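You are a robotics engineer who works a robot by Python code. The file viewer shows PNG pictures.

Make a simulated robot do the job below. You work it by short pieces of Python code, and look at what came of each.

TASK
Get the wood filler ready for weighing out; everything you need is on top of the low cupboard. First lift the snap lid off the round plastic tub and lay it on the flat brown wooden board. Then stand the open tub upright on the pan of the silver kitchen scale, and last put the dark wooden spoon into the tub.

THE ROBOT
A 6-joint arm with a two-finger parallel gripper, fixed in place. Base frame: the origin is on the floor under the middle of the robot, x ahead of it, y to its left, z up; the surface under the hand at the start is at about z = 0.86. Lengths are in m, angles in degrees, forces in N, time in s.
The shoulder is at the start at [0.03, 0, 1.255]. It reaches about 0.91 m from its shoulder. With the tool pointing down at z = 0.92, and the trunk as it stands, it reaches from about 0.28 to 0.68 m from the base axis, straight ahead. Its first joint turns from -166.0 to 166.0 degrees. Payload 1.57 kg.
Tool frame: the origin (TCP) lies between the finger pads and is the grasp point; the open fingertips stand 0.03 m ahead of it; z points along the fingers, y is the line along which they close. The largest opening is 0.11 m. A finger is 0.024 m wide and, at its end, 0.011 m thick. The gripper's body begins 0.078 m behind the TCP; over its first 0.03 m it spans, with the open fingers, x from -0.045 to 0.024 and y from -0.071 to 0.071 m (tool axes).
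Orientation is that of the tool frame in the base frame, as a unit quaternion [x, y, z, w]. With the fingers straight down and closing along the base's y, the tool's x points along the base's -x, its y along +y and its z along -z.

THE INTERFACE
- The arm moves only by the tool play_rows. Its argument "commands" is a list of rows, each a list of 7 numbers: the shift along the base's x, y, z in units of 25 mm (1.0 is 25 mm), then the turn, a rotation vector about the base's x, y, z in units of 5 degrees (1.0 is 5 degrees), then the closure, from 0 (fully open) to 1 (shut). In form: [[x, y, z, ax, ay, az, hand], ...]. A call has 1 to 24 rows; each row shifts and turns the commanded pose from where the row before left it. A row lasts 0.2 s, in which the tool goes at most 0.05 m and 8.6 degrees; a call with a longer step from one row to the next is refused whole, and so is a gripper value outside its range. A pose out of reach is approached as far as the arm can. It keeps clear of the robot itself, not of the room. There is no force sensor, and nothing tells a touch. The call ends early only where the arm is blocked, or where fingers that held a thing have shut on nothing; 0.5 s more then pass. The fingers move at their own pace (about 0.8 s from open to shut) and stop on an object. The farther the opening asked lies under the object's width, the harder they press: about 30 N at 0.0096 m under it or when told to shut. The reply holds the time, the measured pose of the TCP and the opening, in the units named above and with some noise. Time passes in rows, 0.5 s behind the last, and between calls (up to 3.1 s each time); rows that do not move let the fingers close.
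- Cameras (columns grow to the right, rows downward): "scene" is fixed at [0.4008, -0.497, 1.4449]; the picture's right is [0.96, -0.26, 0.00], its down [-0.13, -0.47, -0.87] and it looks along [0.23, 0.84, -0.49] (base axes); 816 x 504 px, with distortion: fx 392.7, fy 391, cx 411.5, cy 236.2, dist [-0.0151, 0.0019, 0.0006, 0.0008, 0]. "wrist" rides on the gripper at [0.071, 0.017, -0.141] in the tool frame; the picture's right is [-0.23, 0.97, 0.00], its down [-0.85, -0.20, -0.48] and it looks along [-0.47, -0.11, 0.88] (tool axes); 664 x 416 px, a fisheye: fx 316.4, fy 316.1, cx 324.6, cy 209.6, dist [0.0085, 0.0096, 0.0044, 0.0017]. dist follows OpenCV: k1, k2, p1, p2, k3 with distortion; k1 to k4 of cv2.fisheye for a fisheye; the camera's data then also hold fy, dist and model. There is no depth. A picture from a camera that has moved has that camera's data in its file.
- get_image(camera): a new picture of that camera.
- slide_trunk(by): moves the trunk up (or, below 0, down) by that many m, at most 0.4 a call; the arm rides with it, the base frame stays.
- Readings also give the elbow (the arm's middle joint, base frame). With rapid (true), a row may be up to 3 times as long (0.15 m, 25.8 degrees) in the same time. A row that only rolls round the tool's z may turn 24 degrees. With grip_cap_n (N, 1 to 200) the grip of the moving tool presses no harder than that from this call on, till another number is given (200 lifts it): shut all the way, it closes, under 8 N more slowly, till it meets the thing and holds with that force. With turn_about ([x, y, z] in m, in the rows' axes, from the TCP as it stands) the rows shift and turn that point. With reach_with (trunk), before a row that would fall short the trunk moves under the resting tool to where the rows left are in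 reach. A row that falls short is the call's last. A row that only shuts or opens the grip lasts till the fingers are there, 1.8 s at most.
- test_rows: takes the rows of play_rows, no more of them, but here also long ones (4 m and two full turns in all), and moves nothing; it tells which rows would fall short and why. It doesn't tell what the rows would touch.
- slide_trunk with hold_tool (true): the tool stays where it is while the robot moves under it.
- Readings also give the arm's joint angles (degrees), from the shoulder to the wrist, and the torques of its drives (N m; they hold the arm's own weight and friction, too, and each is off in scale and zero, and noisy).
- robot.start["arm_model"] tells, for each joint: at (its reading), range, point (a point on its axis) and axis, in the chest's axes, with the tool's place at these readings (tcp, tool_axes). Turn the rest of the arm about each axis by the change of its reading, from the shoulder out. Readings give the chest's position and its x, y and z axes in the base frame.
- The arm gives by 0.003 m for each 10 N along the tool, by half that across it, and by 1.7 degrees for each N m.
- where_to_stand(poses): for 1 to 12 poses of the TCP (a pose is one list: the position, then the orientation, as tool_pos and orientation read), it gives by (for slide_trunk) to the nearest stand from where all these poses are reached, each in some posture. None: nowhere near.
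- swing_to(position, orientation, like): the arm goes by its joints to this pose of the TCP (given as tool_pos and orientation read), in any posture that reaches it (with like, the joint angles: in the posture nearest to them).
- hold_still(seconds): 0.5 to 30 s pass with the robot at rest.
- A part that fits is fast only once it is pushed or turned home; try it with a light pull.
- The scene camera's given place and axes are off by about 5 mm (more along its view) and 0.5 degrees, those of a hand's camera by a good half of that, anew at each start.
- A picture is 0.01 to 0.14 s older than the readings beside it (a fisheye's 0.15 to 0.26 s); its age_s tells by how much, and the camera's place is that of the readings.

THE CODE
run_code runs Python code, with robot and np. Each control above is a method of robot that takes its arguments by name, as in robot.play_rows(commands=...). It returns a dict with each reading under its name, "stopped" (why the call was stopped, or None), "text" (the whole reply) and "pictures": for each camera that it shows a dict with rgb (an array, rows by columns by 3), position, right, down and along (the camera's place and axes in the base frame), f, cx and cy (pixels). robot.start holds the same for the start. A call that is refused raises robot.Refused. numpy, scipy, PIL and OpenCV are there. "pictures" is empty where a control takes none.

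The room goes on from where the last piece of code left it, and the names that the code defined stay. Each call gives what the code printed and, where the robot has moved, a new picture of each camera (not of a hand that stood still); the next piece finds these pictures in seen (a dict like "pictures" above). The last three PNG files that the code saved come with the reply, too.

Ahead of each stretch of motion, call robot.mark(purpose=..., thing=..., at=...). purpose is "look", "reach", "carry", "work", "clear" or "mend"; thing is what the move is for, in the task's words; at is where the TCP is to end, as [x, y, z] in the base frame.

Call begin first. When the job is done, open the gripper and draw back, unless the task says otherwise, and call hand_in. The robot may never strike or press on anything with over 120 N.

Request:
begin()

```text
The code runs in /workdir/runs/start0.
time: 0.0
tool_pos: [0.383, 0.2799, 1.2422]
orientation: [0.0, 1.0, 0.0, 0.0]
opening: 0.1102
joint angles: [-38.5, 18.3, 0.0, 93.6, -23.0, 80.6, 15.5]
joint torques: [0.01, -13.95, -0.01, -7.23, 0.09, -0.04, 0.05]
elbow: [0.1413, 0.0862, 1.5707]
trunk travel left (down, up): [-0.248, 0.342]
chest position: [0.0001, 0.0002, 1.2553]
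chest axes: [[1.0, -0.0002, 0.0], [0.0002, 1.0, 0.0], [0.0, 0.0, 1.0]]
at 0 s; pictures: scene, wrist
```

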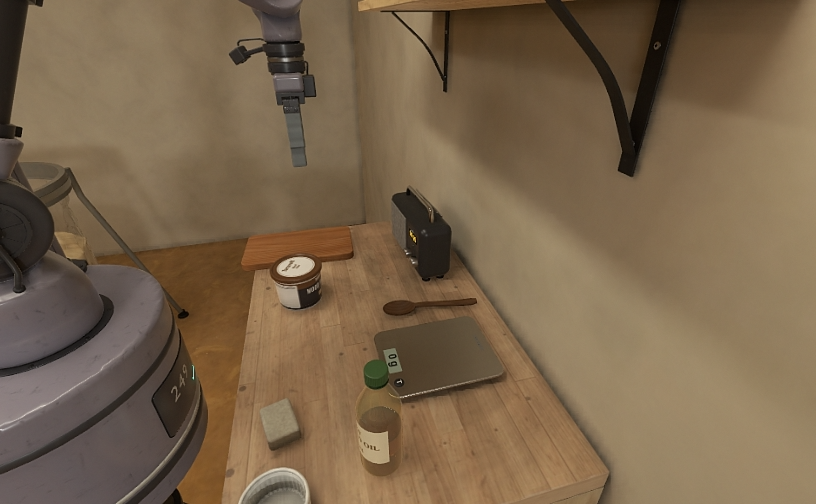

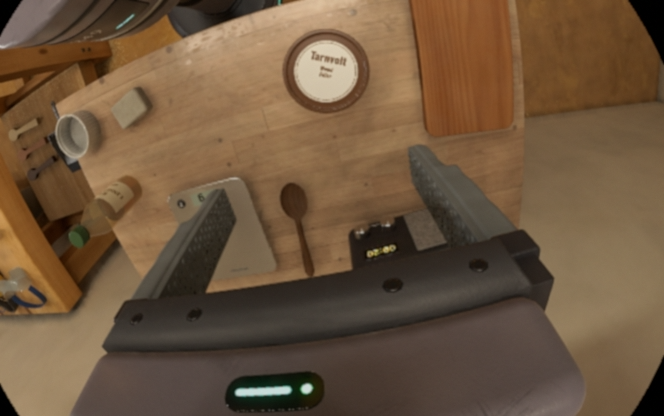

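```python
import numpy as np, cv2
from PIL import Image
s=robot.start
print(s.keys())
for k,v in s.items():
    if k!='pictures': print(k,v)
for c,p in s['pictures'].items():
    print(c,{k:v for k,v in p.items() if k!='rgb'})
def crop(p,box,sc,name):
    im=Image.fromarray(p['rgb'] if isinstance(p,dict) else p).crop(box)
    im=im.resize((im.width*sc,im.height*sc),Image.BICUBIC); im.save(name)
crop(s['pictures']['scene'],(230,200,380,330),7,'a.png')
crop(s['pictures']['wrist'],(260,10,400,130),7,'b.png')
crop(s['pictures']['scene'],(350,270,530,420),6,'c.png')
```

```text
dict_keys(['stopped', 'text', 'time', 'tool_pos', 'orientation', 'opening', 'joint angles', 'joint torques', 'elbow', 'trunk travel left (down, up)', 'chest position', 'chest axes', 'pictures', 'arm_model'])
stopped None
text time: 0.0
tool_pos: [0.383, 0.2799, 1.2422]
orientation: [0.0, 1.0, 0.0, 0.0]
opening: 0.1102
joint angles: [-38.5, 18.3, 0.0, 93.6, -23.0, 80.6, 15.5]
joint torques: [0.01, -13.95, -0.01, -7.23, 0.09, -0.04, 0.05]
elbow: [0.1413, 0.0862, 1.5707]
trunk travel left (down, up): [-0.248, 0.342]
chest position: [0.0001, 0.0002, 1.2553]
chest axes: [[1.0, -0.0002, 0.0], [0.0002, 1.0, 0.0], [0.0, 0.0, 1.0]]
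time 0.0
tool_pos [0.383, 0.2799, 1.2422]
orientation [0.0, 1.0, 0.0, 0.0]
opening 0.1102
joint angles [-38.5, 18.3, 0.0, 93.6, -23.0, 80.6, 15.5]
joint torques [0.01, -13.95, -0.01, -7.23, 0.09, -0.04, 0.05]
elbow [0.1413, 0.0862, 1.5707]
trunk travel left (down, up) [-0.248, 0.342]
chest position [0.0001, 0.0002, 1.2553]
chest axes [[1.0, -0.0002, 0.0], [0.0002, 1.0, 0.0], [0.0, 0.0, 1.0]]
arm_model {'at': [-38.51, 18.27, 0.0, 93.57, -23.0, 80.64, 15.52], 'range': [[-164.0, 164.0], [-84.0, 118.0], [0.0, 0.0], [2.0, 147.0], [-164.0, 164.0], [-164.0, 164.0], [-172.0, 172.0]], 'point': [[0.03, 0.0, -0.1619], [0.03, 0.0, 0.0], [0.0553, 0.0201, 0.0978], [0.1413, 0.0886, 0.3144], [0.2256, 0.1556, 0.3106], [0.3821, 0.2801, 0.2304], [0.3821, 0.2801, 0.1604]], 'axis': [[0.0, 0.0, -1.0], [-0.6227, 0.7825, 0.0], [0.0, 0.0, 0.0], [-0.6227, 0.7825, 0.0], [0.7263, 0.5779, -0.3721], [-0.2316, 0.8344, -0.5002], [0.0001, 0.0, -1.0]], 'slides': [False, False, False, False, False, False, False], 'tcp': [0.3821, 0.2801, -0.0126], 'tool_axes': [[-1.0, 0.0001, -0.0001], [0.0001, 1.0, 0.0], [0.0001, 0.0, -1.0]]}
scene {'position': array([ 0.4008, -0.497 ,  1.4449]), 'right': array([ 0.9649, -0.2625,  0.    ]), 'down': array([-0.1278, -0.4697, -0.8736]), 'along': array([ 0.2293,  0.8429, -0.4867]), 'f': 392.7, 'cx': 411.5, 'cy': 236.2, 'fy': 391.0, 'dist': array([-0.0151,  0.0019,  0.0006,  0.0008,  0.    ]), 'model': 'radial', 'age_s': 0.105}
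wrist {'position': array([0.3117, 0.2968, 1.3828]), 'right': array([ 0.2281,  0.9737, -0.001 ]), 'down': array([ 0.8553, -0.1999,  0.478 ]), 'along': array([ 0.4651, -0.1099, -0.8784]), 'f': 316.4, 'cx': 324.6, 'cy': 209.6, 'fy': 316.1, 'dist': array([0.0085, 0.0096, 0.0044, 0.0017]), 'model': 'fisheye', 'age_s': 0.23}
at 0 s; pictures: a.png, b.png, c.png
```

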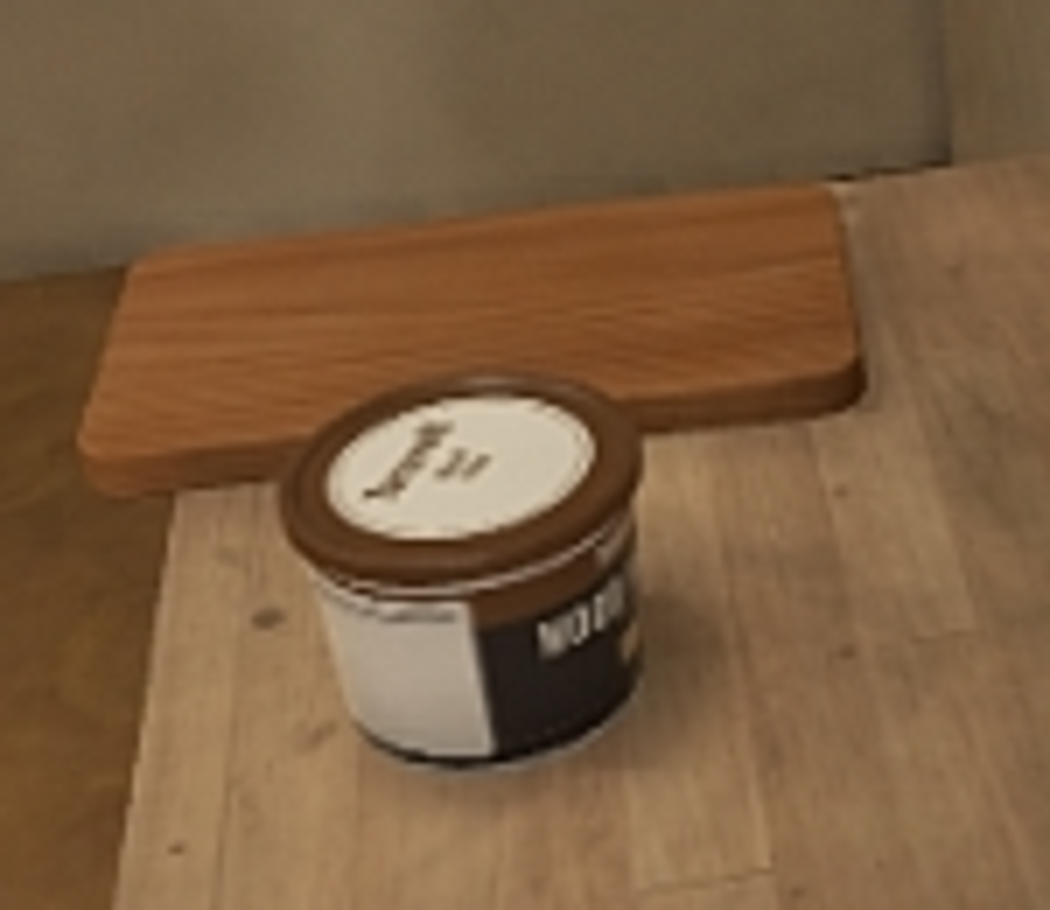

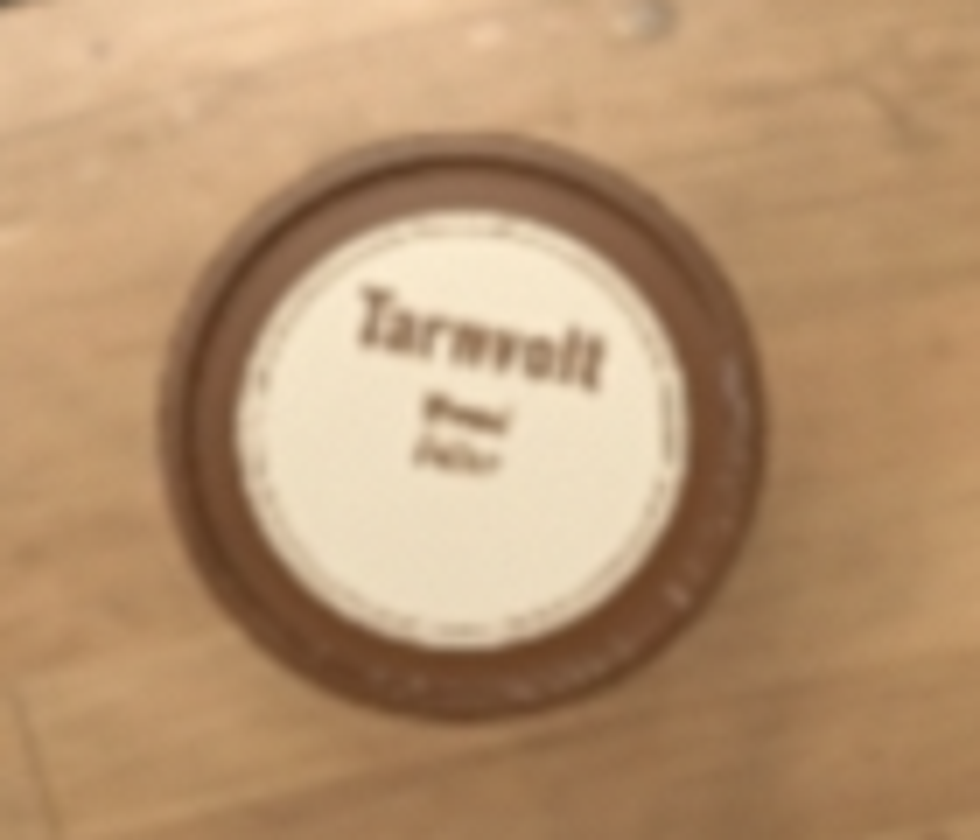

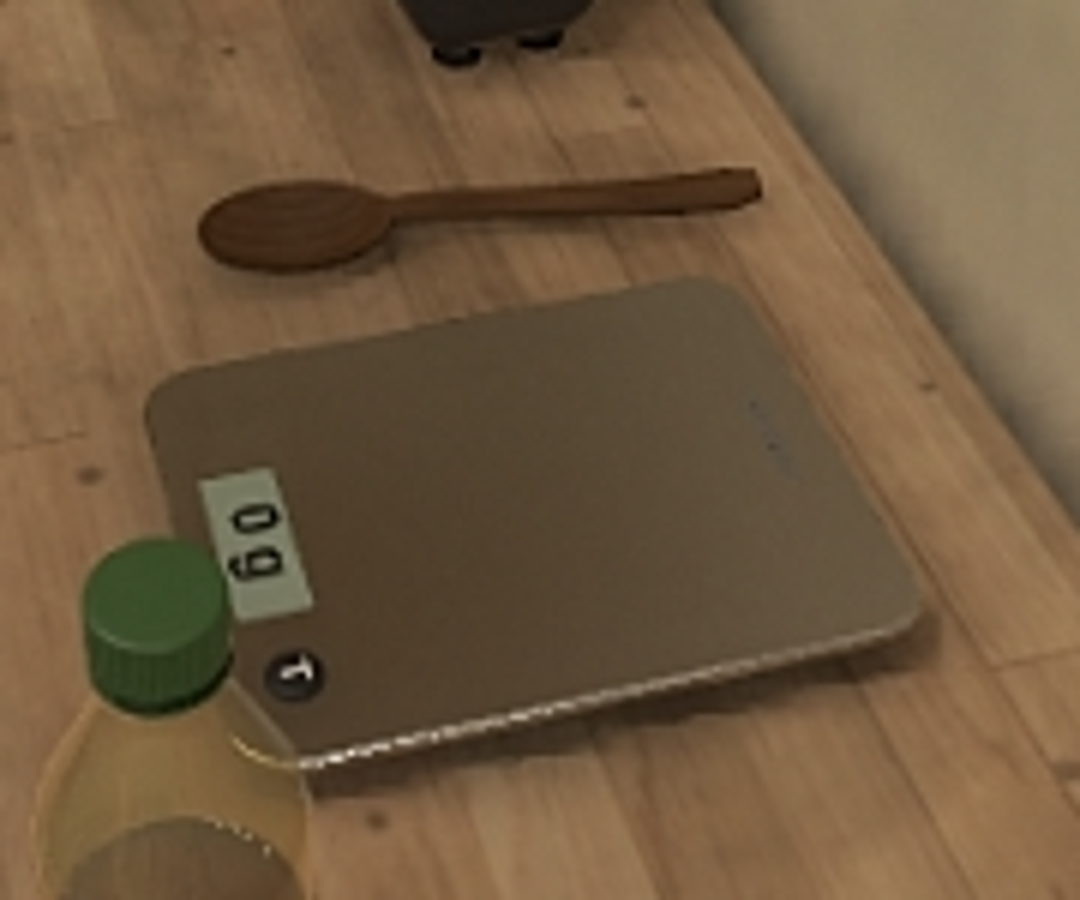

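```python
from scipy.spatial.transform import Rotation as R
from scipy.optimize import least_squares
def ray(p,uv):
    uv=np.array(uv,float).reshape(-1,1,2)
    K=np.array([[p['f'],0,p['cx']],[0,p['fy'],p['cy']],[0,0,1]])
    if p['model']=='fisheye': n=cv2.fisheye.undistortPoints(uv,K,np.array(p['dist']))
    else: n=cv2.undistortPoints(uv,K,np.array(p['dist']))
    n=n.reshape(-1,2)
    d=n[:,:1]*p['right']+n[:,1:]*p['down']+p['along']
    return d/np.linalg.norm(d,axis=1,keepdims=True)
def onz(p,uv,z):
    d=ray(p,uv); t=(z-p['position'][2])/d[:,2]
    return p['position']+d*t[:,None]
def proj(p,X):
    X=np.array(X,float).reshape(-1,3)-p['position']
    c=np.stack([X@p['right'],X@p['down'],X@p['along']],1)
    K=np.array([[p['f'],0,p['cx']],[0,p['fy'],p['cy']],[0,0,1]])
    if p['model']=='fisheye':
        r=np.hypot(c[:,0],c[:,1]); th=np.arctan2(r,c[:,2]); k=p['dist']
        td=th*(1+k[0]*th**2+k[1]*th**4+k[2]*th**6+k[3]*th**8)
        return np.stack([p['cx']+p['f']*td*c[:,0]/r,p['cy']+p['fy']*td*c[:,1]/r],1)
    u,_=cv2.projectPoints(c,np.zeros(3),np.zeros(3),K,np.array(p['dist']))
    return u.reshape(-1,2)
def tri(obs):
    A=np.zeros((3,3));b=np.zeros(3);L=[]
    for p,uv in obs:
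        d=ray(p,uv)[0];M=np.eye(3)-np.outer(d,d);A+=M;b+=M@p['position'];L.append((M,p['position']))
    X=np.linalg.solve(A,b)
    return X,[round(float(np.linalg.norm(M@(X-o))),4) for M,o in L]
def avgimg(cam,n=6):
    ps=[robot.get_image(camera=cam)['pictures'][cam] for _ in range(n)]
    q=dict(ps[-1]); q['rgb']=np.mean([p['rgb'].astype(float) for p in ps],0).round().astype(np.uint8)
    for k in ['position','right','down','along']: q[k]=np.mean([p[k] for p in ps],0)
    return q
np.set_printoptions(precision=4,suppress=True)
S0=s['pictures']['scene'];W0=s['pictures']['wrist']
def cp(box,sc,x,y): return (box[0]+(x+.5)/sc-.5,box[1]+(y+.5)/sc-.5)
print('lid label',tri([(S0,cp((230,200),7,461,467)),(W0,cp((260,10),7,463,429))]))
r=robot.get_image(camera='scene'); print(r['text'])
crop(W0,(150,160,350,300),5,'a.png')
crop(W0,(390,0,560,160),6,'b.png')
crop(S0,(0,0,816,504),2,'c.png')
```

```text
lid label (array([0.3395, 0.2921, 0.9504]), [0.0022, 0.0022])
taken
at 0 s; pictures: a.png, b.png, c.png
```

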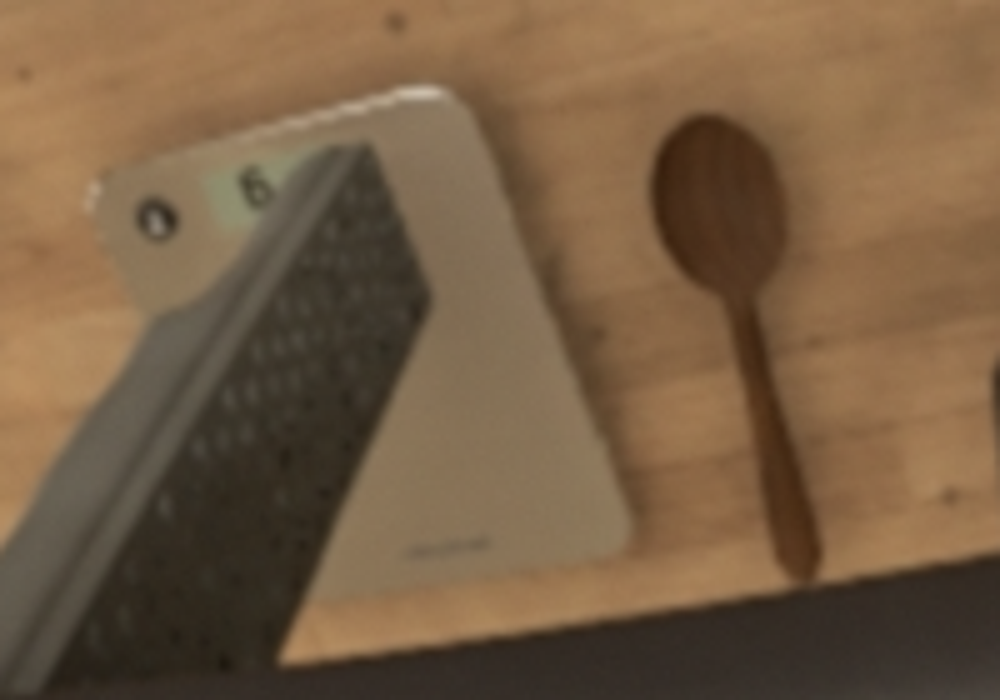

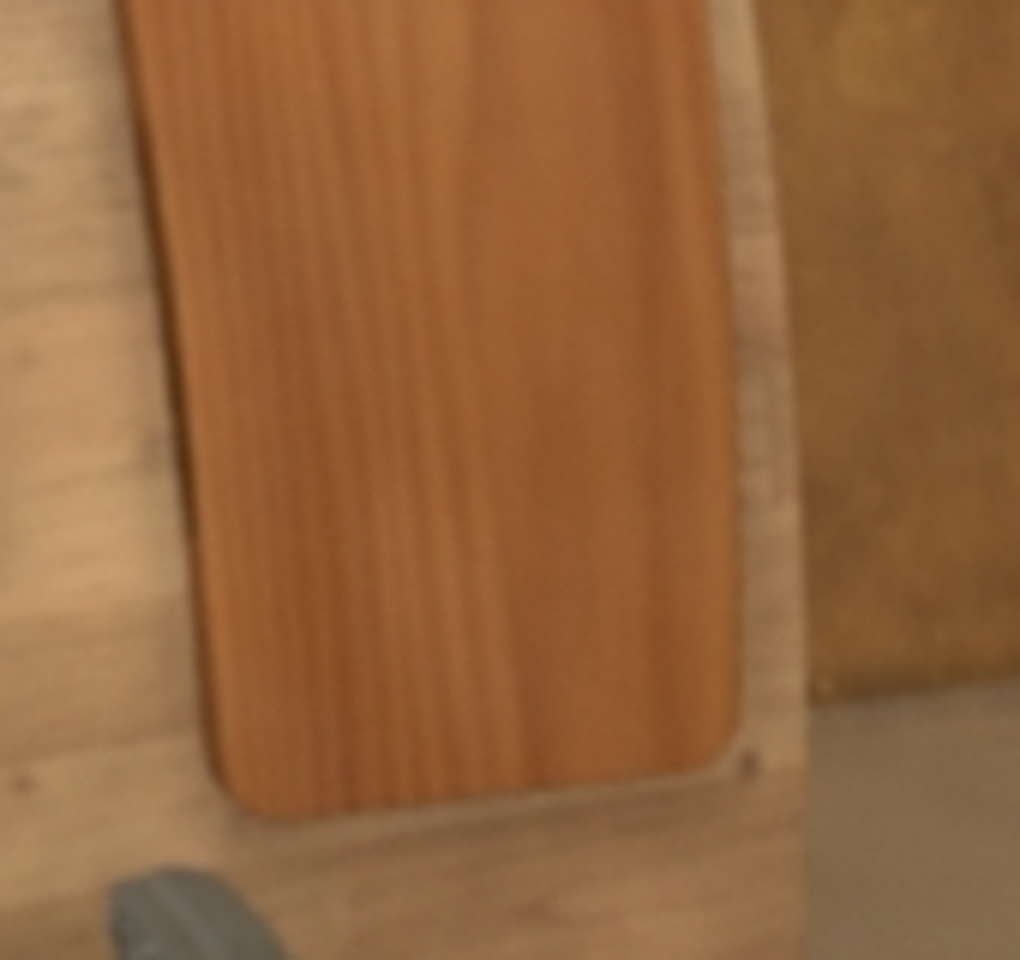

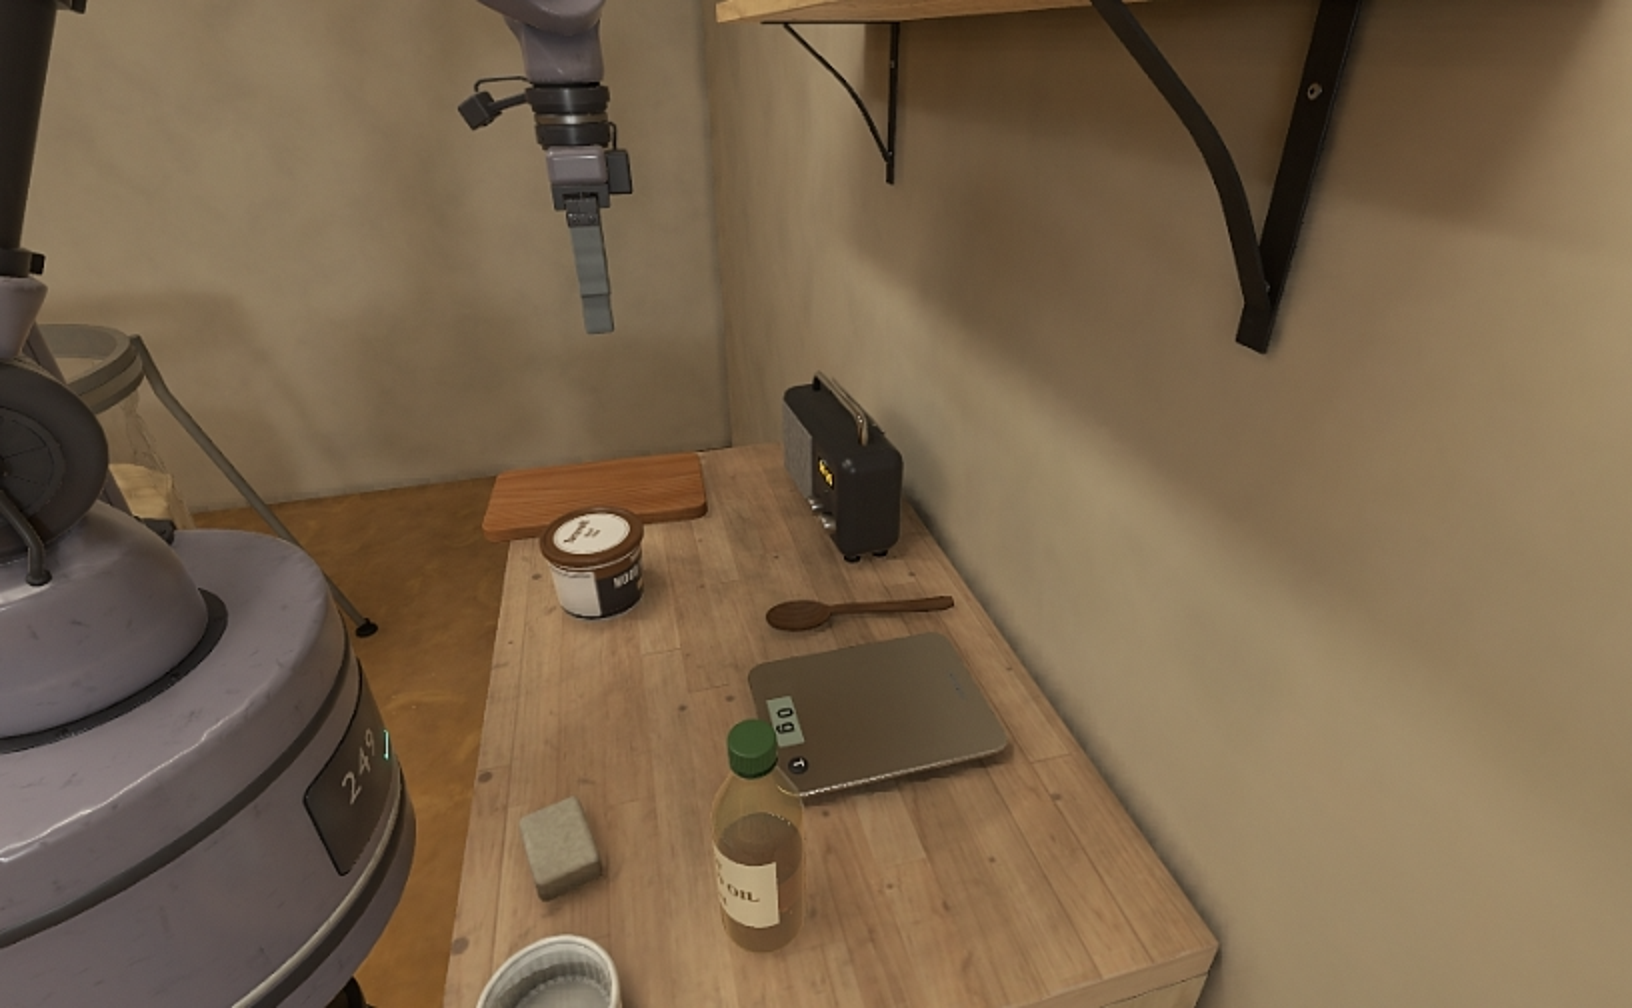

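```python
S=avgimg('scene',10);W=avgimg('wrist',10)
print({k:v for k,v in W.items() if k!='rgb'})
crop(S,(262,245,332,315),15,'a.png')
crop(S,(225,200,545,430),5,'b.png')
crop(W,(0,0,664,416),2,'c.png')
```

```text
{'position': array([0.3117, 0.2968, 1.3828]), 'right': array([ 0.2281,  0.9737, -0.001 ]), 'down': array([ 0.8553, -0.1999,  0.478 ]), 'along': array([ 0.4651, -0.1099, -0.8784]), 'f': 316.4, 'cx': 324.6, 'cy': 209.6, 'fy': 316.1, 'dist': array([0.0085, 0.0096, 0.0044, 0.0017]), 'model': 'fisheye', 'age_s': 0.23}
at 0 s; pictures: a.png, b.png, c.png
```

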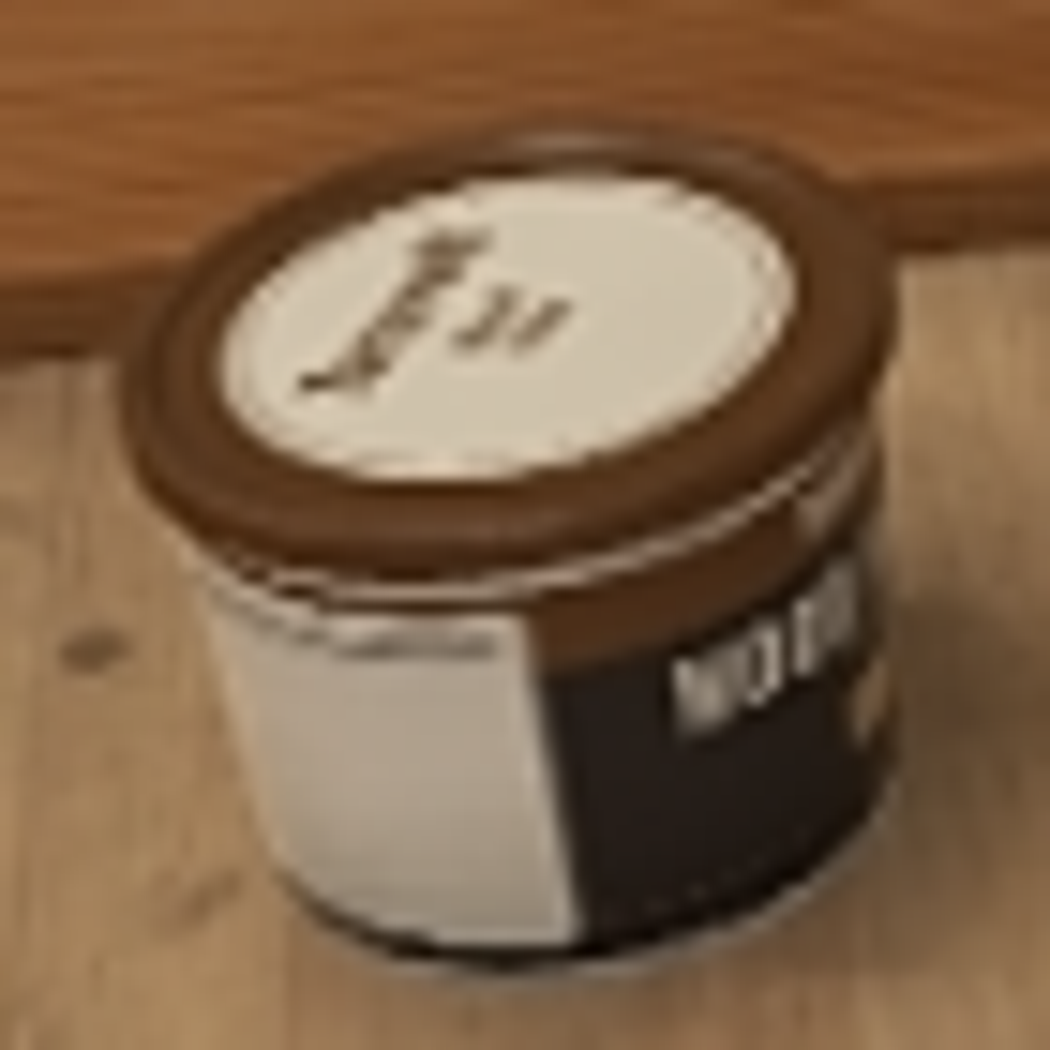

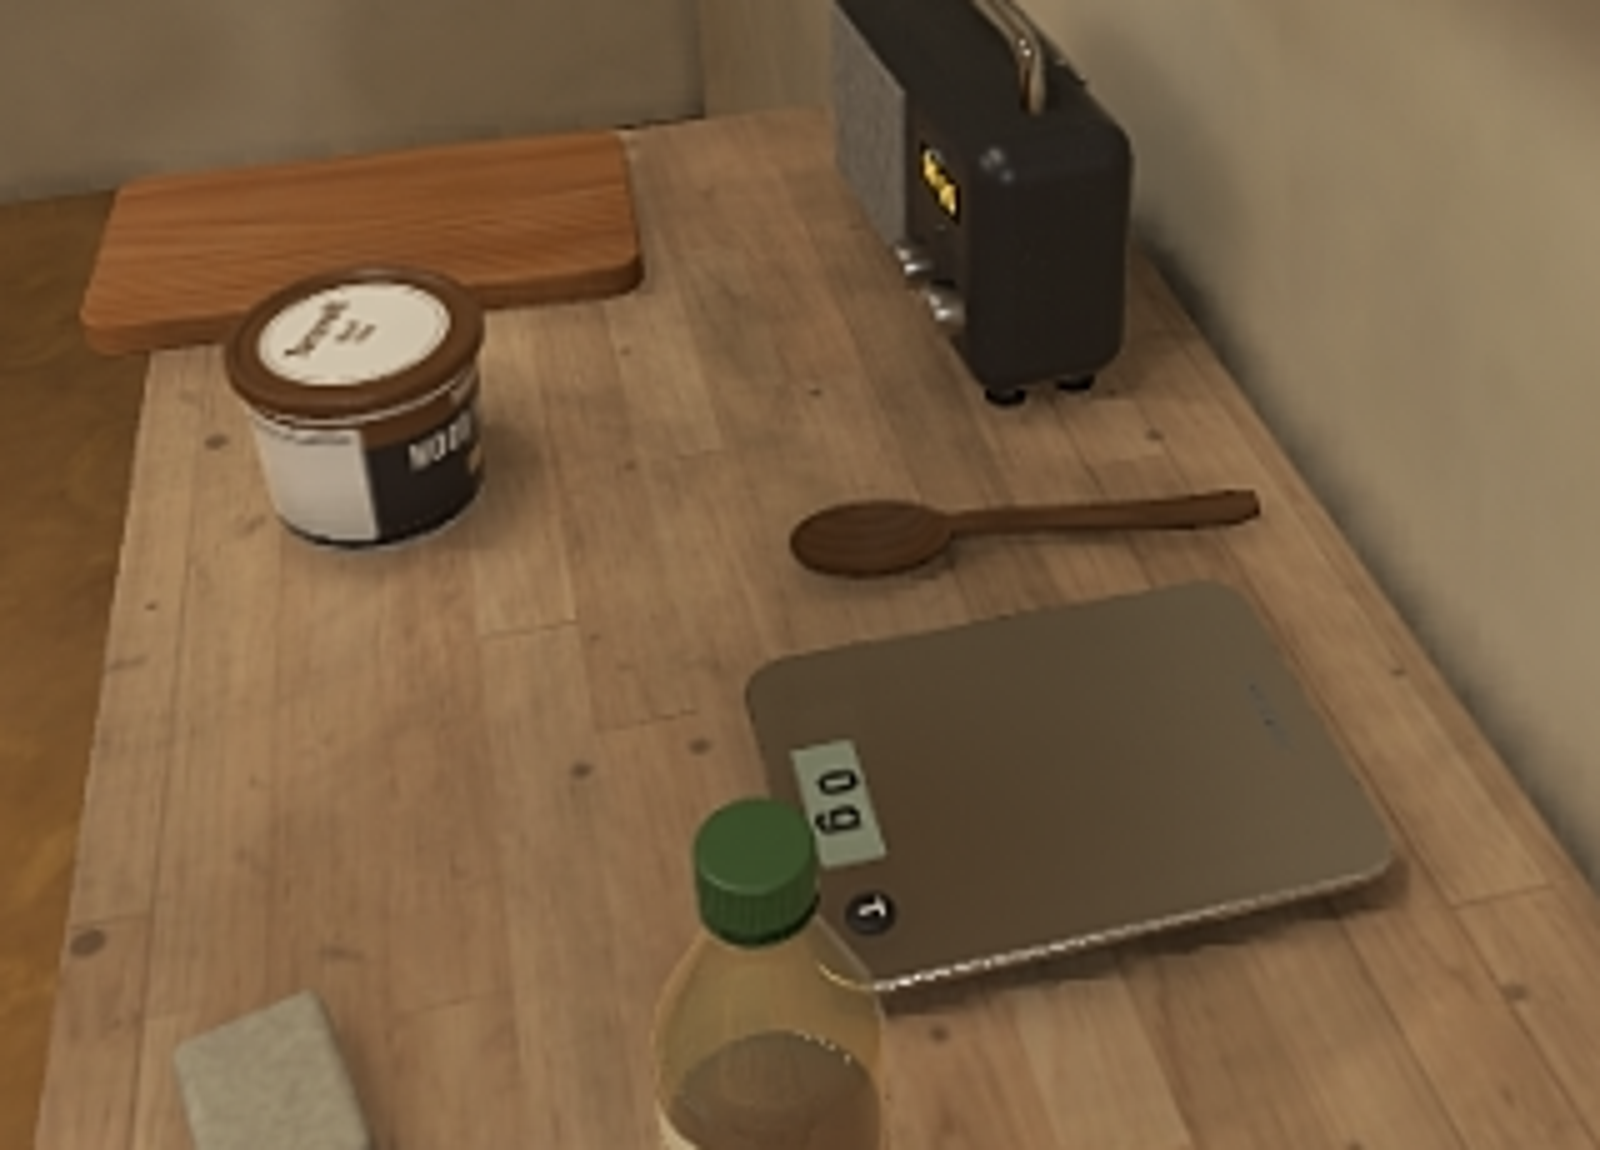

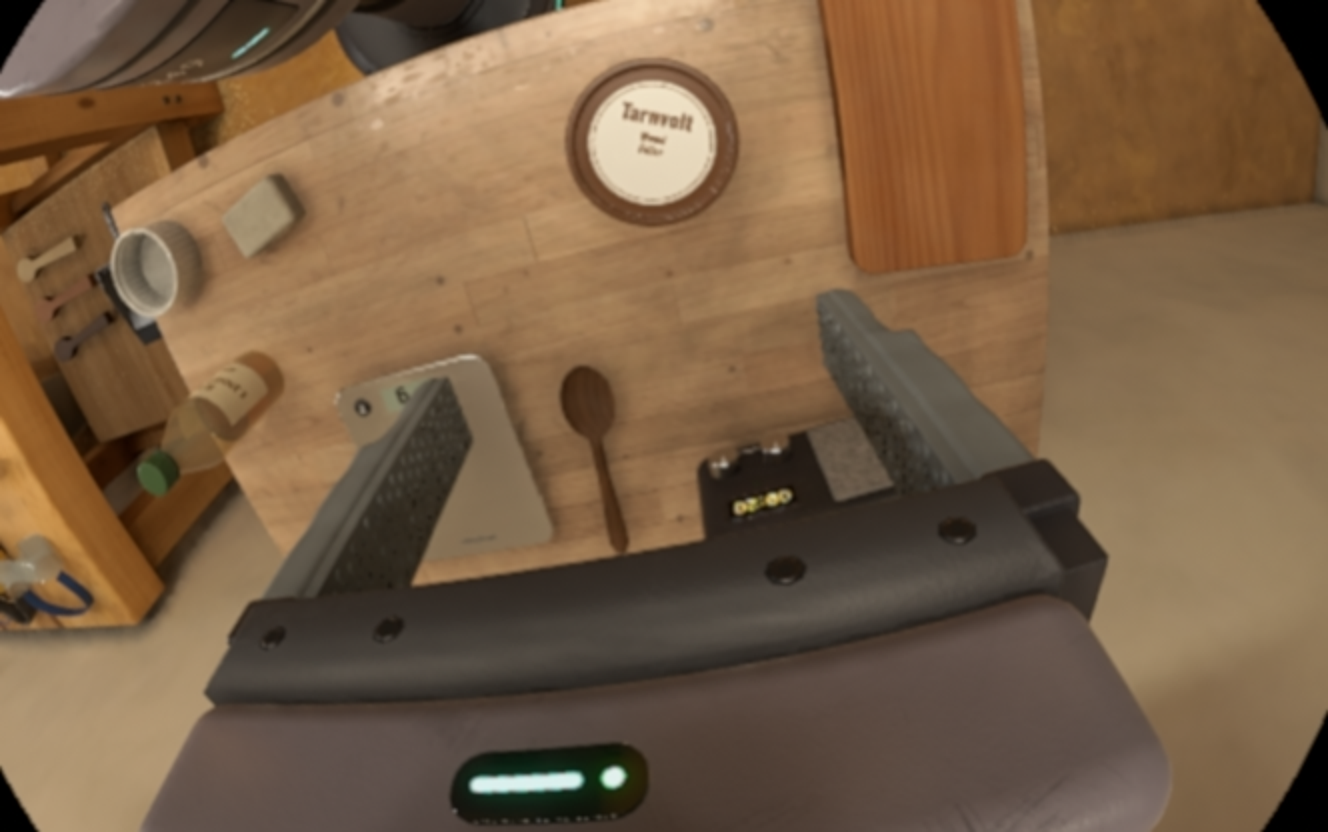

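```python
def refine(p,uv,r=3):
    g=cv2.GaussianBlur(p['rgb'].astype(float).mean(2),(0,0),0.8)-cv2.GaussianBlur(p['rgb'].astype(float).mean(2),(0,0),4)
    x,y=int(round(uv[0])),int(round(uv[1]))
    w=-g[y-r:y+r+1,x-r:x+r+1]; w=np.clip(w-0.5*w.max(),0,None)
    yy,xx=np.mgrid[y-r:y+r+1,x-r:x+r+1]
    return np.array([(w*xx).sum()/w.sum(),(w*yy).sum()/w.sum()])
pairs=[((581,770),(440,281)),((700,746),(458,329)),((88,941),(339,99)),((815,391),(732,369)),((1154,434),(681,519)),((629,465),(670,273)),((627,350),(787,261)),((216,441),(705,25)),((938,1032),(310,350))]
KN=[]
for a,b in pairs:
    a=refine(S,cp((225,200),5,*a));b=refine(W,cp((0,0),2,*b));KN.append((a,b))
    print(a,b,tri([(S,a),(W,b)]),onz(S,a,.86),onz(W,b,.86))
# lid outline in wrist
def circfit(P):
    A=np.c_[2*P[:,:2],np.ones(len(P))];c=np.linalg.lstsq(A,(P[:,:2]**2).sum(1),rcond=None)[0]
    r=np.sqrt(c[2]+c[0]**2+c[1]**2);return c[:2],r,np.std(np.hypot(P[:,0]-c[0],P[:,1]-c[1]))
def topview(p,z,xr,yr,res):
    xs=np.arange(xr[1],xr[0],-res);ys=np.arange(yr[1],yr[0],-res)
    X,Y=np.meshgrid(xs,ys,indexing='ij')
    uv=proj(p,np.c_[X.ravel(),Y.ravel(),np.full(X.size,z)]).reshape(X.shape+(2,)).astype(np.float32)
    return cv2.remap(p['rgb'],uv[...,0],uv[...,1],cv2.INTER_CUBIC)
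pts=[cp((260,10),7,*q) for q in [(158,425),(770,425),(465,130),(465,723),(250,215),(682,217),(680,635),(250,635)]]
for z in (.94,.95,.96): print(z,circfit(onz(W,pts,z)))
pts=[cp((262,245),15,*q) for q in [(275,880),(380,965),(520,988),(680,965),(830,895),(895,810)]]
print('bottom',circfit(onz(S,pts,.86)))
crop(S,(225,0,335,180),6,'a.png')
print(proj(S,[[.383+a,.28+b,1.2122] for a in(-.012,.012) for b in (-.066,-.055,.055,.066)]))
```

```text
[340.7853 353.6611] [219.6517 139.8398] (array([0.4117, 0.0844, 0.8625]), [0.0021, 0.0021]) [[0.4138 0.0875 0.86  ]] [[0.4101 0.0833 0.86  ]]
[364.3755 348.7834] [228.6637 163.9782] (array([0.4591, 0.0851, 0.8625]), [0.002, 0.002]) [[0.4613 0.0883 0.86  ]] [[0.4577 0.0841 0.86  ]]
[242.7129 387.903 ] [168.7841  49.8586] (array([0.2313, 0.0469, 0.8634]), [0.0023, 0.0023]) [[0.2328 0.0498 0.86  ]] [[0.2284 0.0448 0.86  ]]
[387.6175 278.    ] [365.5205 184.0535] (array([0.5565, 0.3161, 0.8604]), [0.0024, 0.0024]) [[0.559  0.3183 0.86  ]] [[0.554  0.3158 0.86  ]]
[455.5831 286.5422] [339.6612 259.018 ] (array([0.7116, 0.2354, 0.8606]), [0.0021, 0.0021]) [[0.7143 0.238  0.86  ]] [[0.7094 0.2352 0.86  ]]
[350.4295 292.6954] [334.2109 136.3238] (array([0.4564, 0.2799, 0.8604]), [0.0022, 0.0022]) [[0.4586 0.2815 0.86  ]] [[0.4543 0.2796 0.86  ]]
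[349.1787 270.4178] [393.2171 130.4043] (array([0.4671, 0.3813, 0.8579]), [0.0014, 0.0014]) [[0.4682 0.379  0.86  ]] [[0.4651 0.3808 0.86  ]]
[267.7357 287.9486] [353.916   11.2848] (array([0.2596, 0.3564, 0.8587]), [0.003, 0.003]) [[0.263  0.3543 0.86  ]] [[0.2568 0.3559 0.86  ]]
[412.3806 406.5002] [154.1754 174.301 ] (array([ 0.4768, -0.0779,  0.864 ]), [0.0407, 0.0407]) [[ 0.5191 -0.0675  0.86  ]] [[ 0.436  -0.0755  0.86  ]]
0.94 (array([0.338, 0.292]), np.float64(0.05942942672324646), np.float64(0.00015810628285128139))
0.95 (array([0.3374, 0.2921]), np.float64(0.058087298748468554), np.float64(0.0001545356802575285))
0.96 (array([0.3368, 0.2923]), np.float64(0.05674517077368855), np.float64(0.0001509650776637784))
bottom (array([0.3426, 0.2957]), np.float64(0.05016059302088954), np.float64(0.0005694317091844131))
[[291.9927 166.1235]
 [291.9656 164.2172]
 [291.7333 147.57  ]
 [291.7133 146.1139]
 [305.63   164.9559]
 [305.4272 163.0787]
 [303.6575 146.6696]
 [303.5028 145.233 ]]
at 0 s; pictures: a.png
```

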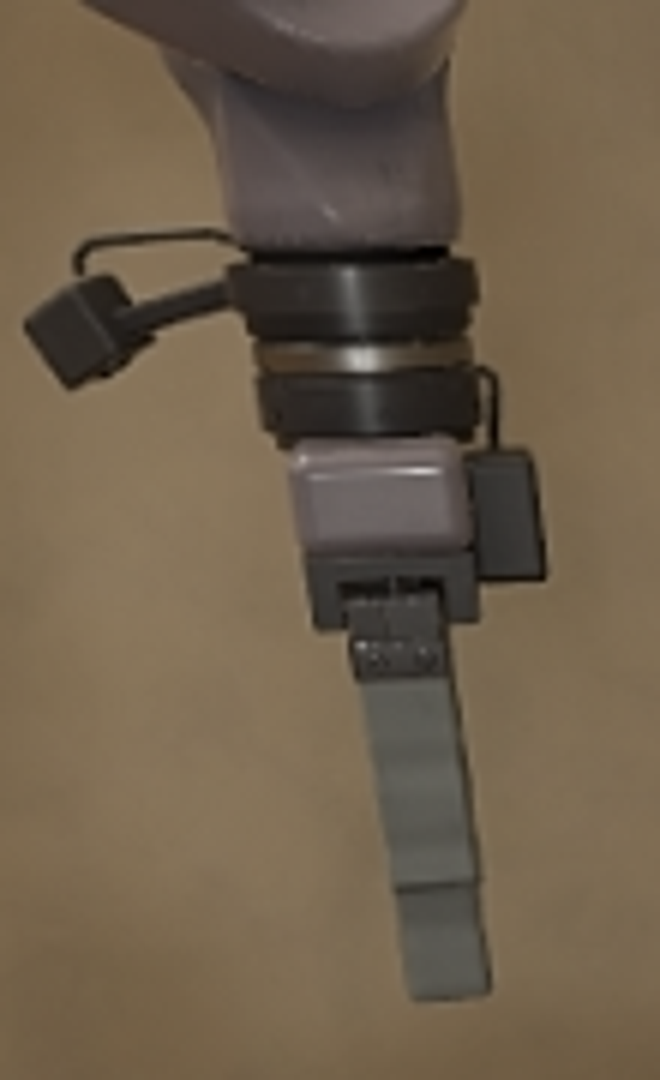

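```python
def gam(p,g=0.6): return (255*(p['rgb']/255.)**g).astype(np.uint8)
crop(gam(W),(395,135,525,255),8,'a.png')
crop(gam(W),(125,180,255,310),8,'b.png')
T=np.array(s['tool_pos'])
for sy in(1,-1):
    print(proj(W,[T+[a,sy*b,-.03] for a in(-.012,.012) for b in (.055,.066)]))
a=topview(W,.875,(.18,.82),(-.15,.68),.001);b=topview(S,.875,(.18,.82),(-.15,.68),.001)
Image.fromarray(np.vstack([a,b])).save('c.png')
print('T button',tri([(S,cp((225,200),5,870,912)),(W,cp((150,160),5,157,218))]))
print('logo',tri([(S,cp((225,200),5,1266,714)),(W,cp((150,160),5,449,548))]))
print('spoon tip',tri([(S,cp((350,270),6,198,232)),(W,cp((150,160),5,705,113))]))
print('spoon end',tri([(S,cp((350,270),6,760,182)),(W,cp((150,160),5,803,582))]))
print('board corner',tri([(S,cp((230,200),7,850,362)),(W,cp((390,0),6,238,805))]))
```

```text
[[413.6023 142.3032]
 [431.6461 138.9315]
 [418.1175 179.8517]
 [435.2495 176.4013]]
[[231.4143 182.3965]
 [215.526  186.4219]
 [244.4621 216.0136]
 [229.0576 219.326 ]]
T button (array([ 0.5026, -0.0297,  0.8824]), [0.0018, 0.0018])
logo (array([0.6786, 0.0264, 0.8789]), [0.0015, 0.0015])
spoon tip (array([0.5173, 0.1872, 0.8724]), [0.0025, 0.0025])
spoon end (array([0.7366, 0.1656, 0.8673]), [0.0015, 0.0015])
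board corner (array([0.4796, 0.4388, 0.8807]), [0.0032, 0.0032])
at 0 s; pictures: a.png, b.png, c.png
```

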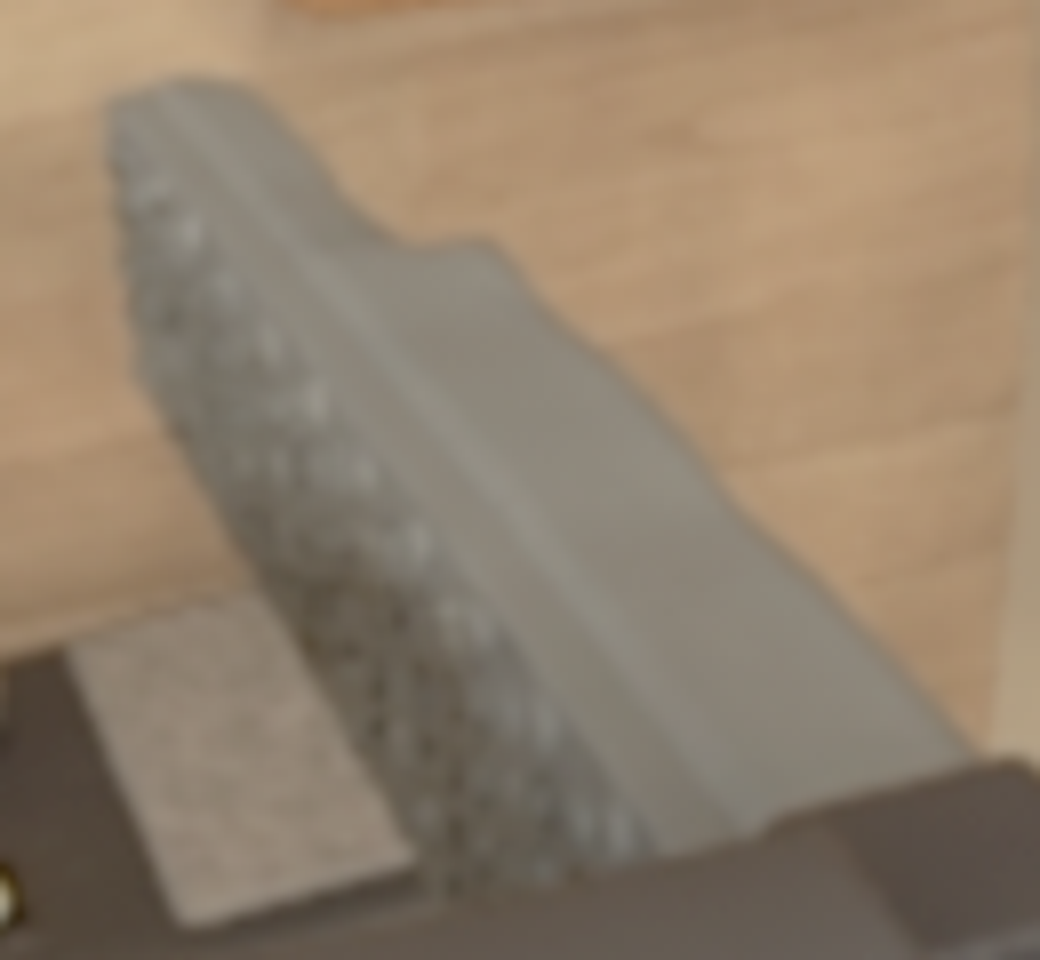

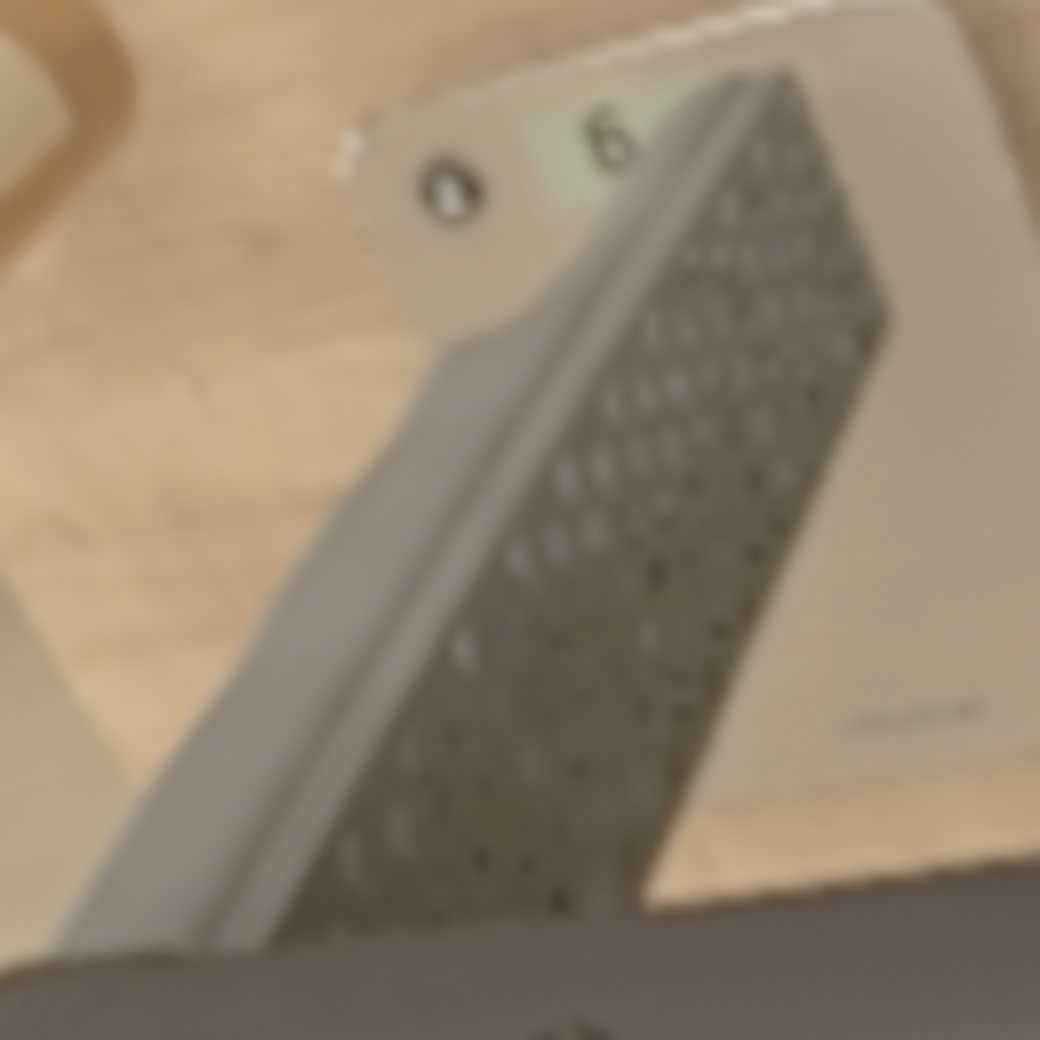

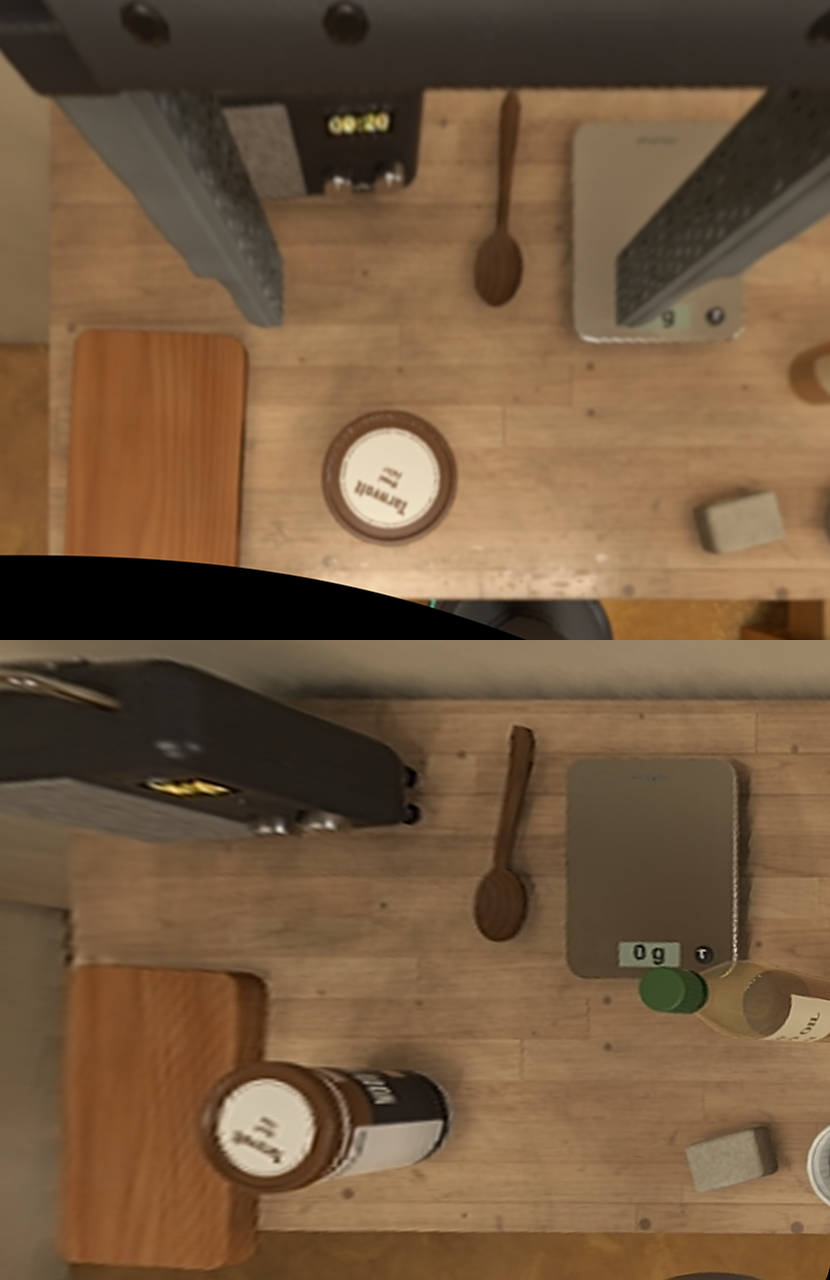

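```python
def pose(r): return np.array(r['tool_pos']),R.from_quat(r['orientation'])
def camR(p): return np.stack([p['right'],p['down'],p['along']],1)
def corr(p,e):
    q=dict(p);M=R.from_matrix(camR(p)).as_matrix()
    q['position']=p['position']+M@e[:3];M=M@R.from_rotvec(e[3:]).as_matrix()
    q['right'],q['down'],q['along']=M.T;return q
T0,R0=pose(s)
padpts=np.array([[.012,.055,.03],[-.012,.055,.03],[.012,-.055,.03],[-.012,-.055,.03]])
paduv=np.array([cp((395,135),8,105,95),cp((395,135),8,138,378),cp((125,180),8,788,64),cp((125,180),8,892,317)])
# features: list of dicts {obs:[(cam,pic,uv)], table:bool}
F=[dict(obs=[('s',S,a),('w',W,b)],table=True) for i,(a,b) in enumerate(KN) if i not in(6,8)]
F.append(dict(obs=[('s',S,cp((225,200),5,870,912)),('w',W,cp((150,160),5,157,218))],table=False))
SK=[(T0+[-.012,-.066,-.03],cp((225,0),6,410,1002)),(T0+[.012,-.066,-.03],cp((225,0),6,492,996))]
def bundle(F,SK,verbose=True):
    X0=[tri([(p,uv) for _,p,uv in f['obs']])[0] for f in F]
    def res(v):
        es,ew,zt=v[:6],v[6:12],v[12];X=v[13:].reshape(-1,3);out=[]
        out+=list(es/np.array([.004,.004,.007,.006,.006,.006]));out+=list(ew/np.array([.0025,.0025,.004,.004,.004,.004]));out.append((zt-.86)/.004)
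        out+=list(((proj(corr(W,ew),T0+R0.apply(padpts))-paduv)/1.0).ravel())
        Sc=corr(S,es)
        for P,uv in SK: out+=list((proj(Sc,P)[0]-uv)/.6)
        cache={}
        for f,x in zip(F,X):
            for c,p,uv in f['obs']:
                if id(p) not in cache: cache[id(p)]=corr(p,es if c=='s' else ew)
                out+=list((proj(cache[id(p)],x)[0]-uv)/.5)
            if f['table']: out.append((x[2]-zt)/.0002)
        return np.array(out)
    sol=least_squares(res,np.r_[np.zeros(12),.86,np.ravel(X0)],x_scale=.001,loss='soft_l1')
    if verbose: print('es',sol.x[:6],'ew',sol.x[6:12],'zt',sol.x[12],'rms',np.sqrt(np.mean(sol.fun**2)),'max',np.abs(sol.fun).max())
    return sol.x[:6],sol.x[6:12],sol.x[12],sol.x[13:].reshape(-1,3),sol
es,ew,zt,XF,sol=bundle(F,SK)
print(sol.fun.round(1))
Sc,Wc=corr(S,es),corr(W,ew)
def label_edge(p,c):
    g=p['rgb'][...,2].astype(np.float32);k=6
    x0,y0,x1,y1=c
    u=cv2.resize(g[y0:y1,x0:x1],None,fx=k,fy=k,interpolation=cv2.INTER_CUBIC)
    th=(np.percentile(u,97)+np.percentile(u,8))/2
    cs,_=cv2.findContours((u>th).astype(np.uint8),cv2.RETR_EXTERNAL,cv2.CHAIN_APPROX_NONE)
    cc=max(cs,key=cv2.contourArea)[:,0,:]
    return (cc+.5)/k-.5+[x0,y0]
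LS=label_edge(S,(272,253,320,280));LW=label_edge(W,(289,36,363,106))
for z in(.945,.95,.955): print(z,circfit(onz(Sc,LS,z)),circfit(onz(Wc,LW,z)))
```

```text
es [ 0.0009  0.0008  0.0025  0.0016 -0.0052  0.0037] ew [ 0.0041 -0.0028  0.0021 -0.003   0.0022  0.0018] zt 0.8601654833230484 rms 0.4899810426682022 max 1.6474684583403543
[ 0.2  0.2  0.4  0.3 -0.9  0.6  1.6 -1.1  0.5 -0.7  0.5  0.5  0.  -0.6
 -1.3  0.1  1.3  0.1 -1.4  0.7  0.6  0.2  0.1  0.2 -0.3  0.1  0.1  0.1
 -0.1  0.  -0.   0.2  0.1  0.   0.   0.5  0.3  0.1 -0.4  0.1 -0.4  0.2
  0.1  0.3  0.  -0.3 -0.  -0.1  0.3 -0.  -0.1 -0.1 -0.   0.  -0.  -0.1
 -0.8 -0.2  0.1 -0.1 -0.1  0.1  0.1  0.1]
0.945 (array([0.3374, 0.3064]), np.float64(0.04194517130332908), np.float64(0.0004300503309637143)) (array([0.3385, 0.2969]), np.float64(0.04247645051031634), np.float64(0.0001748633558863258))
0.95 (array([0.3381, 0.2984]), np.float64(0.04152401158864902), np.float64(0.00042573231606335817)) (array([0.3382, 0.2969]), np.float64(0.041987738373348286), np.float64(0.00017285146828025316))
0.955 (array([0.3387, 0.2903]), np.float64(0.04110285187397167), np.float64(0.00042141430116299916)) (array([0.3379, 0.297 ]), np.float64(0.04149902623639151), np.float64(0.0001708395806741834))
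at 0 s; pictures: none, as the robot has not moved
```

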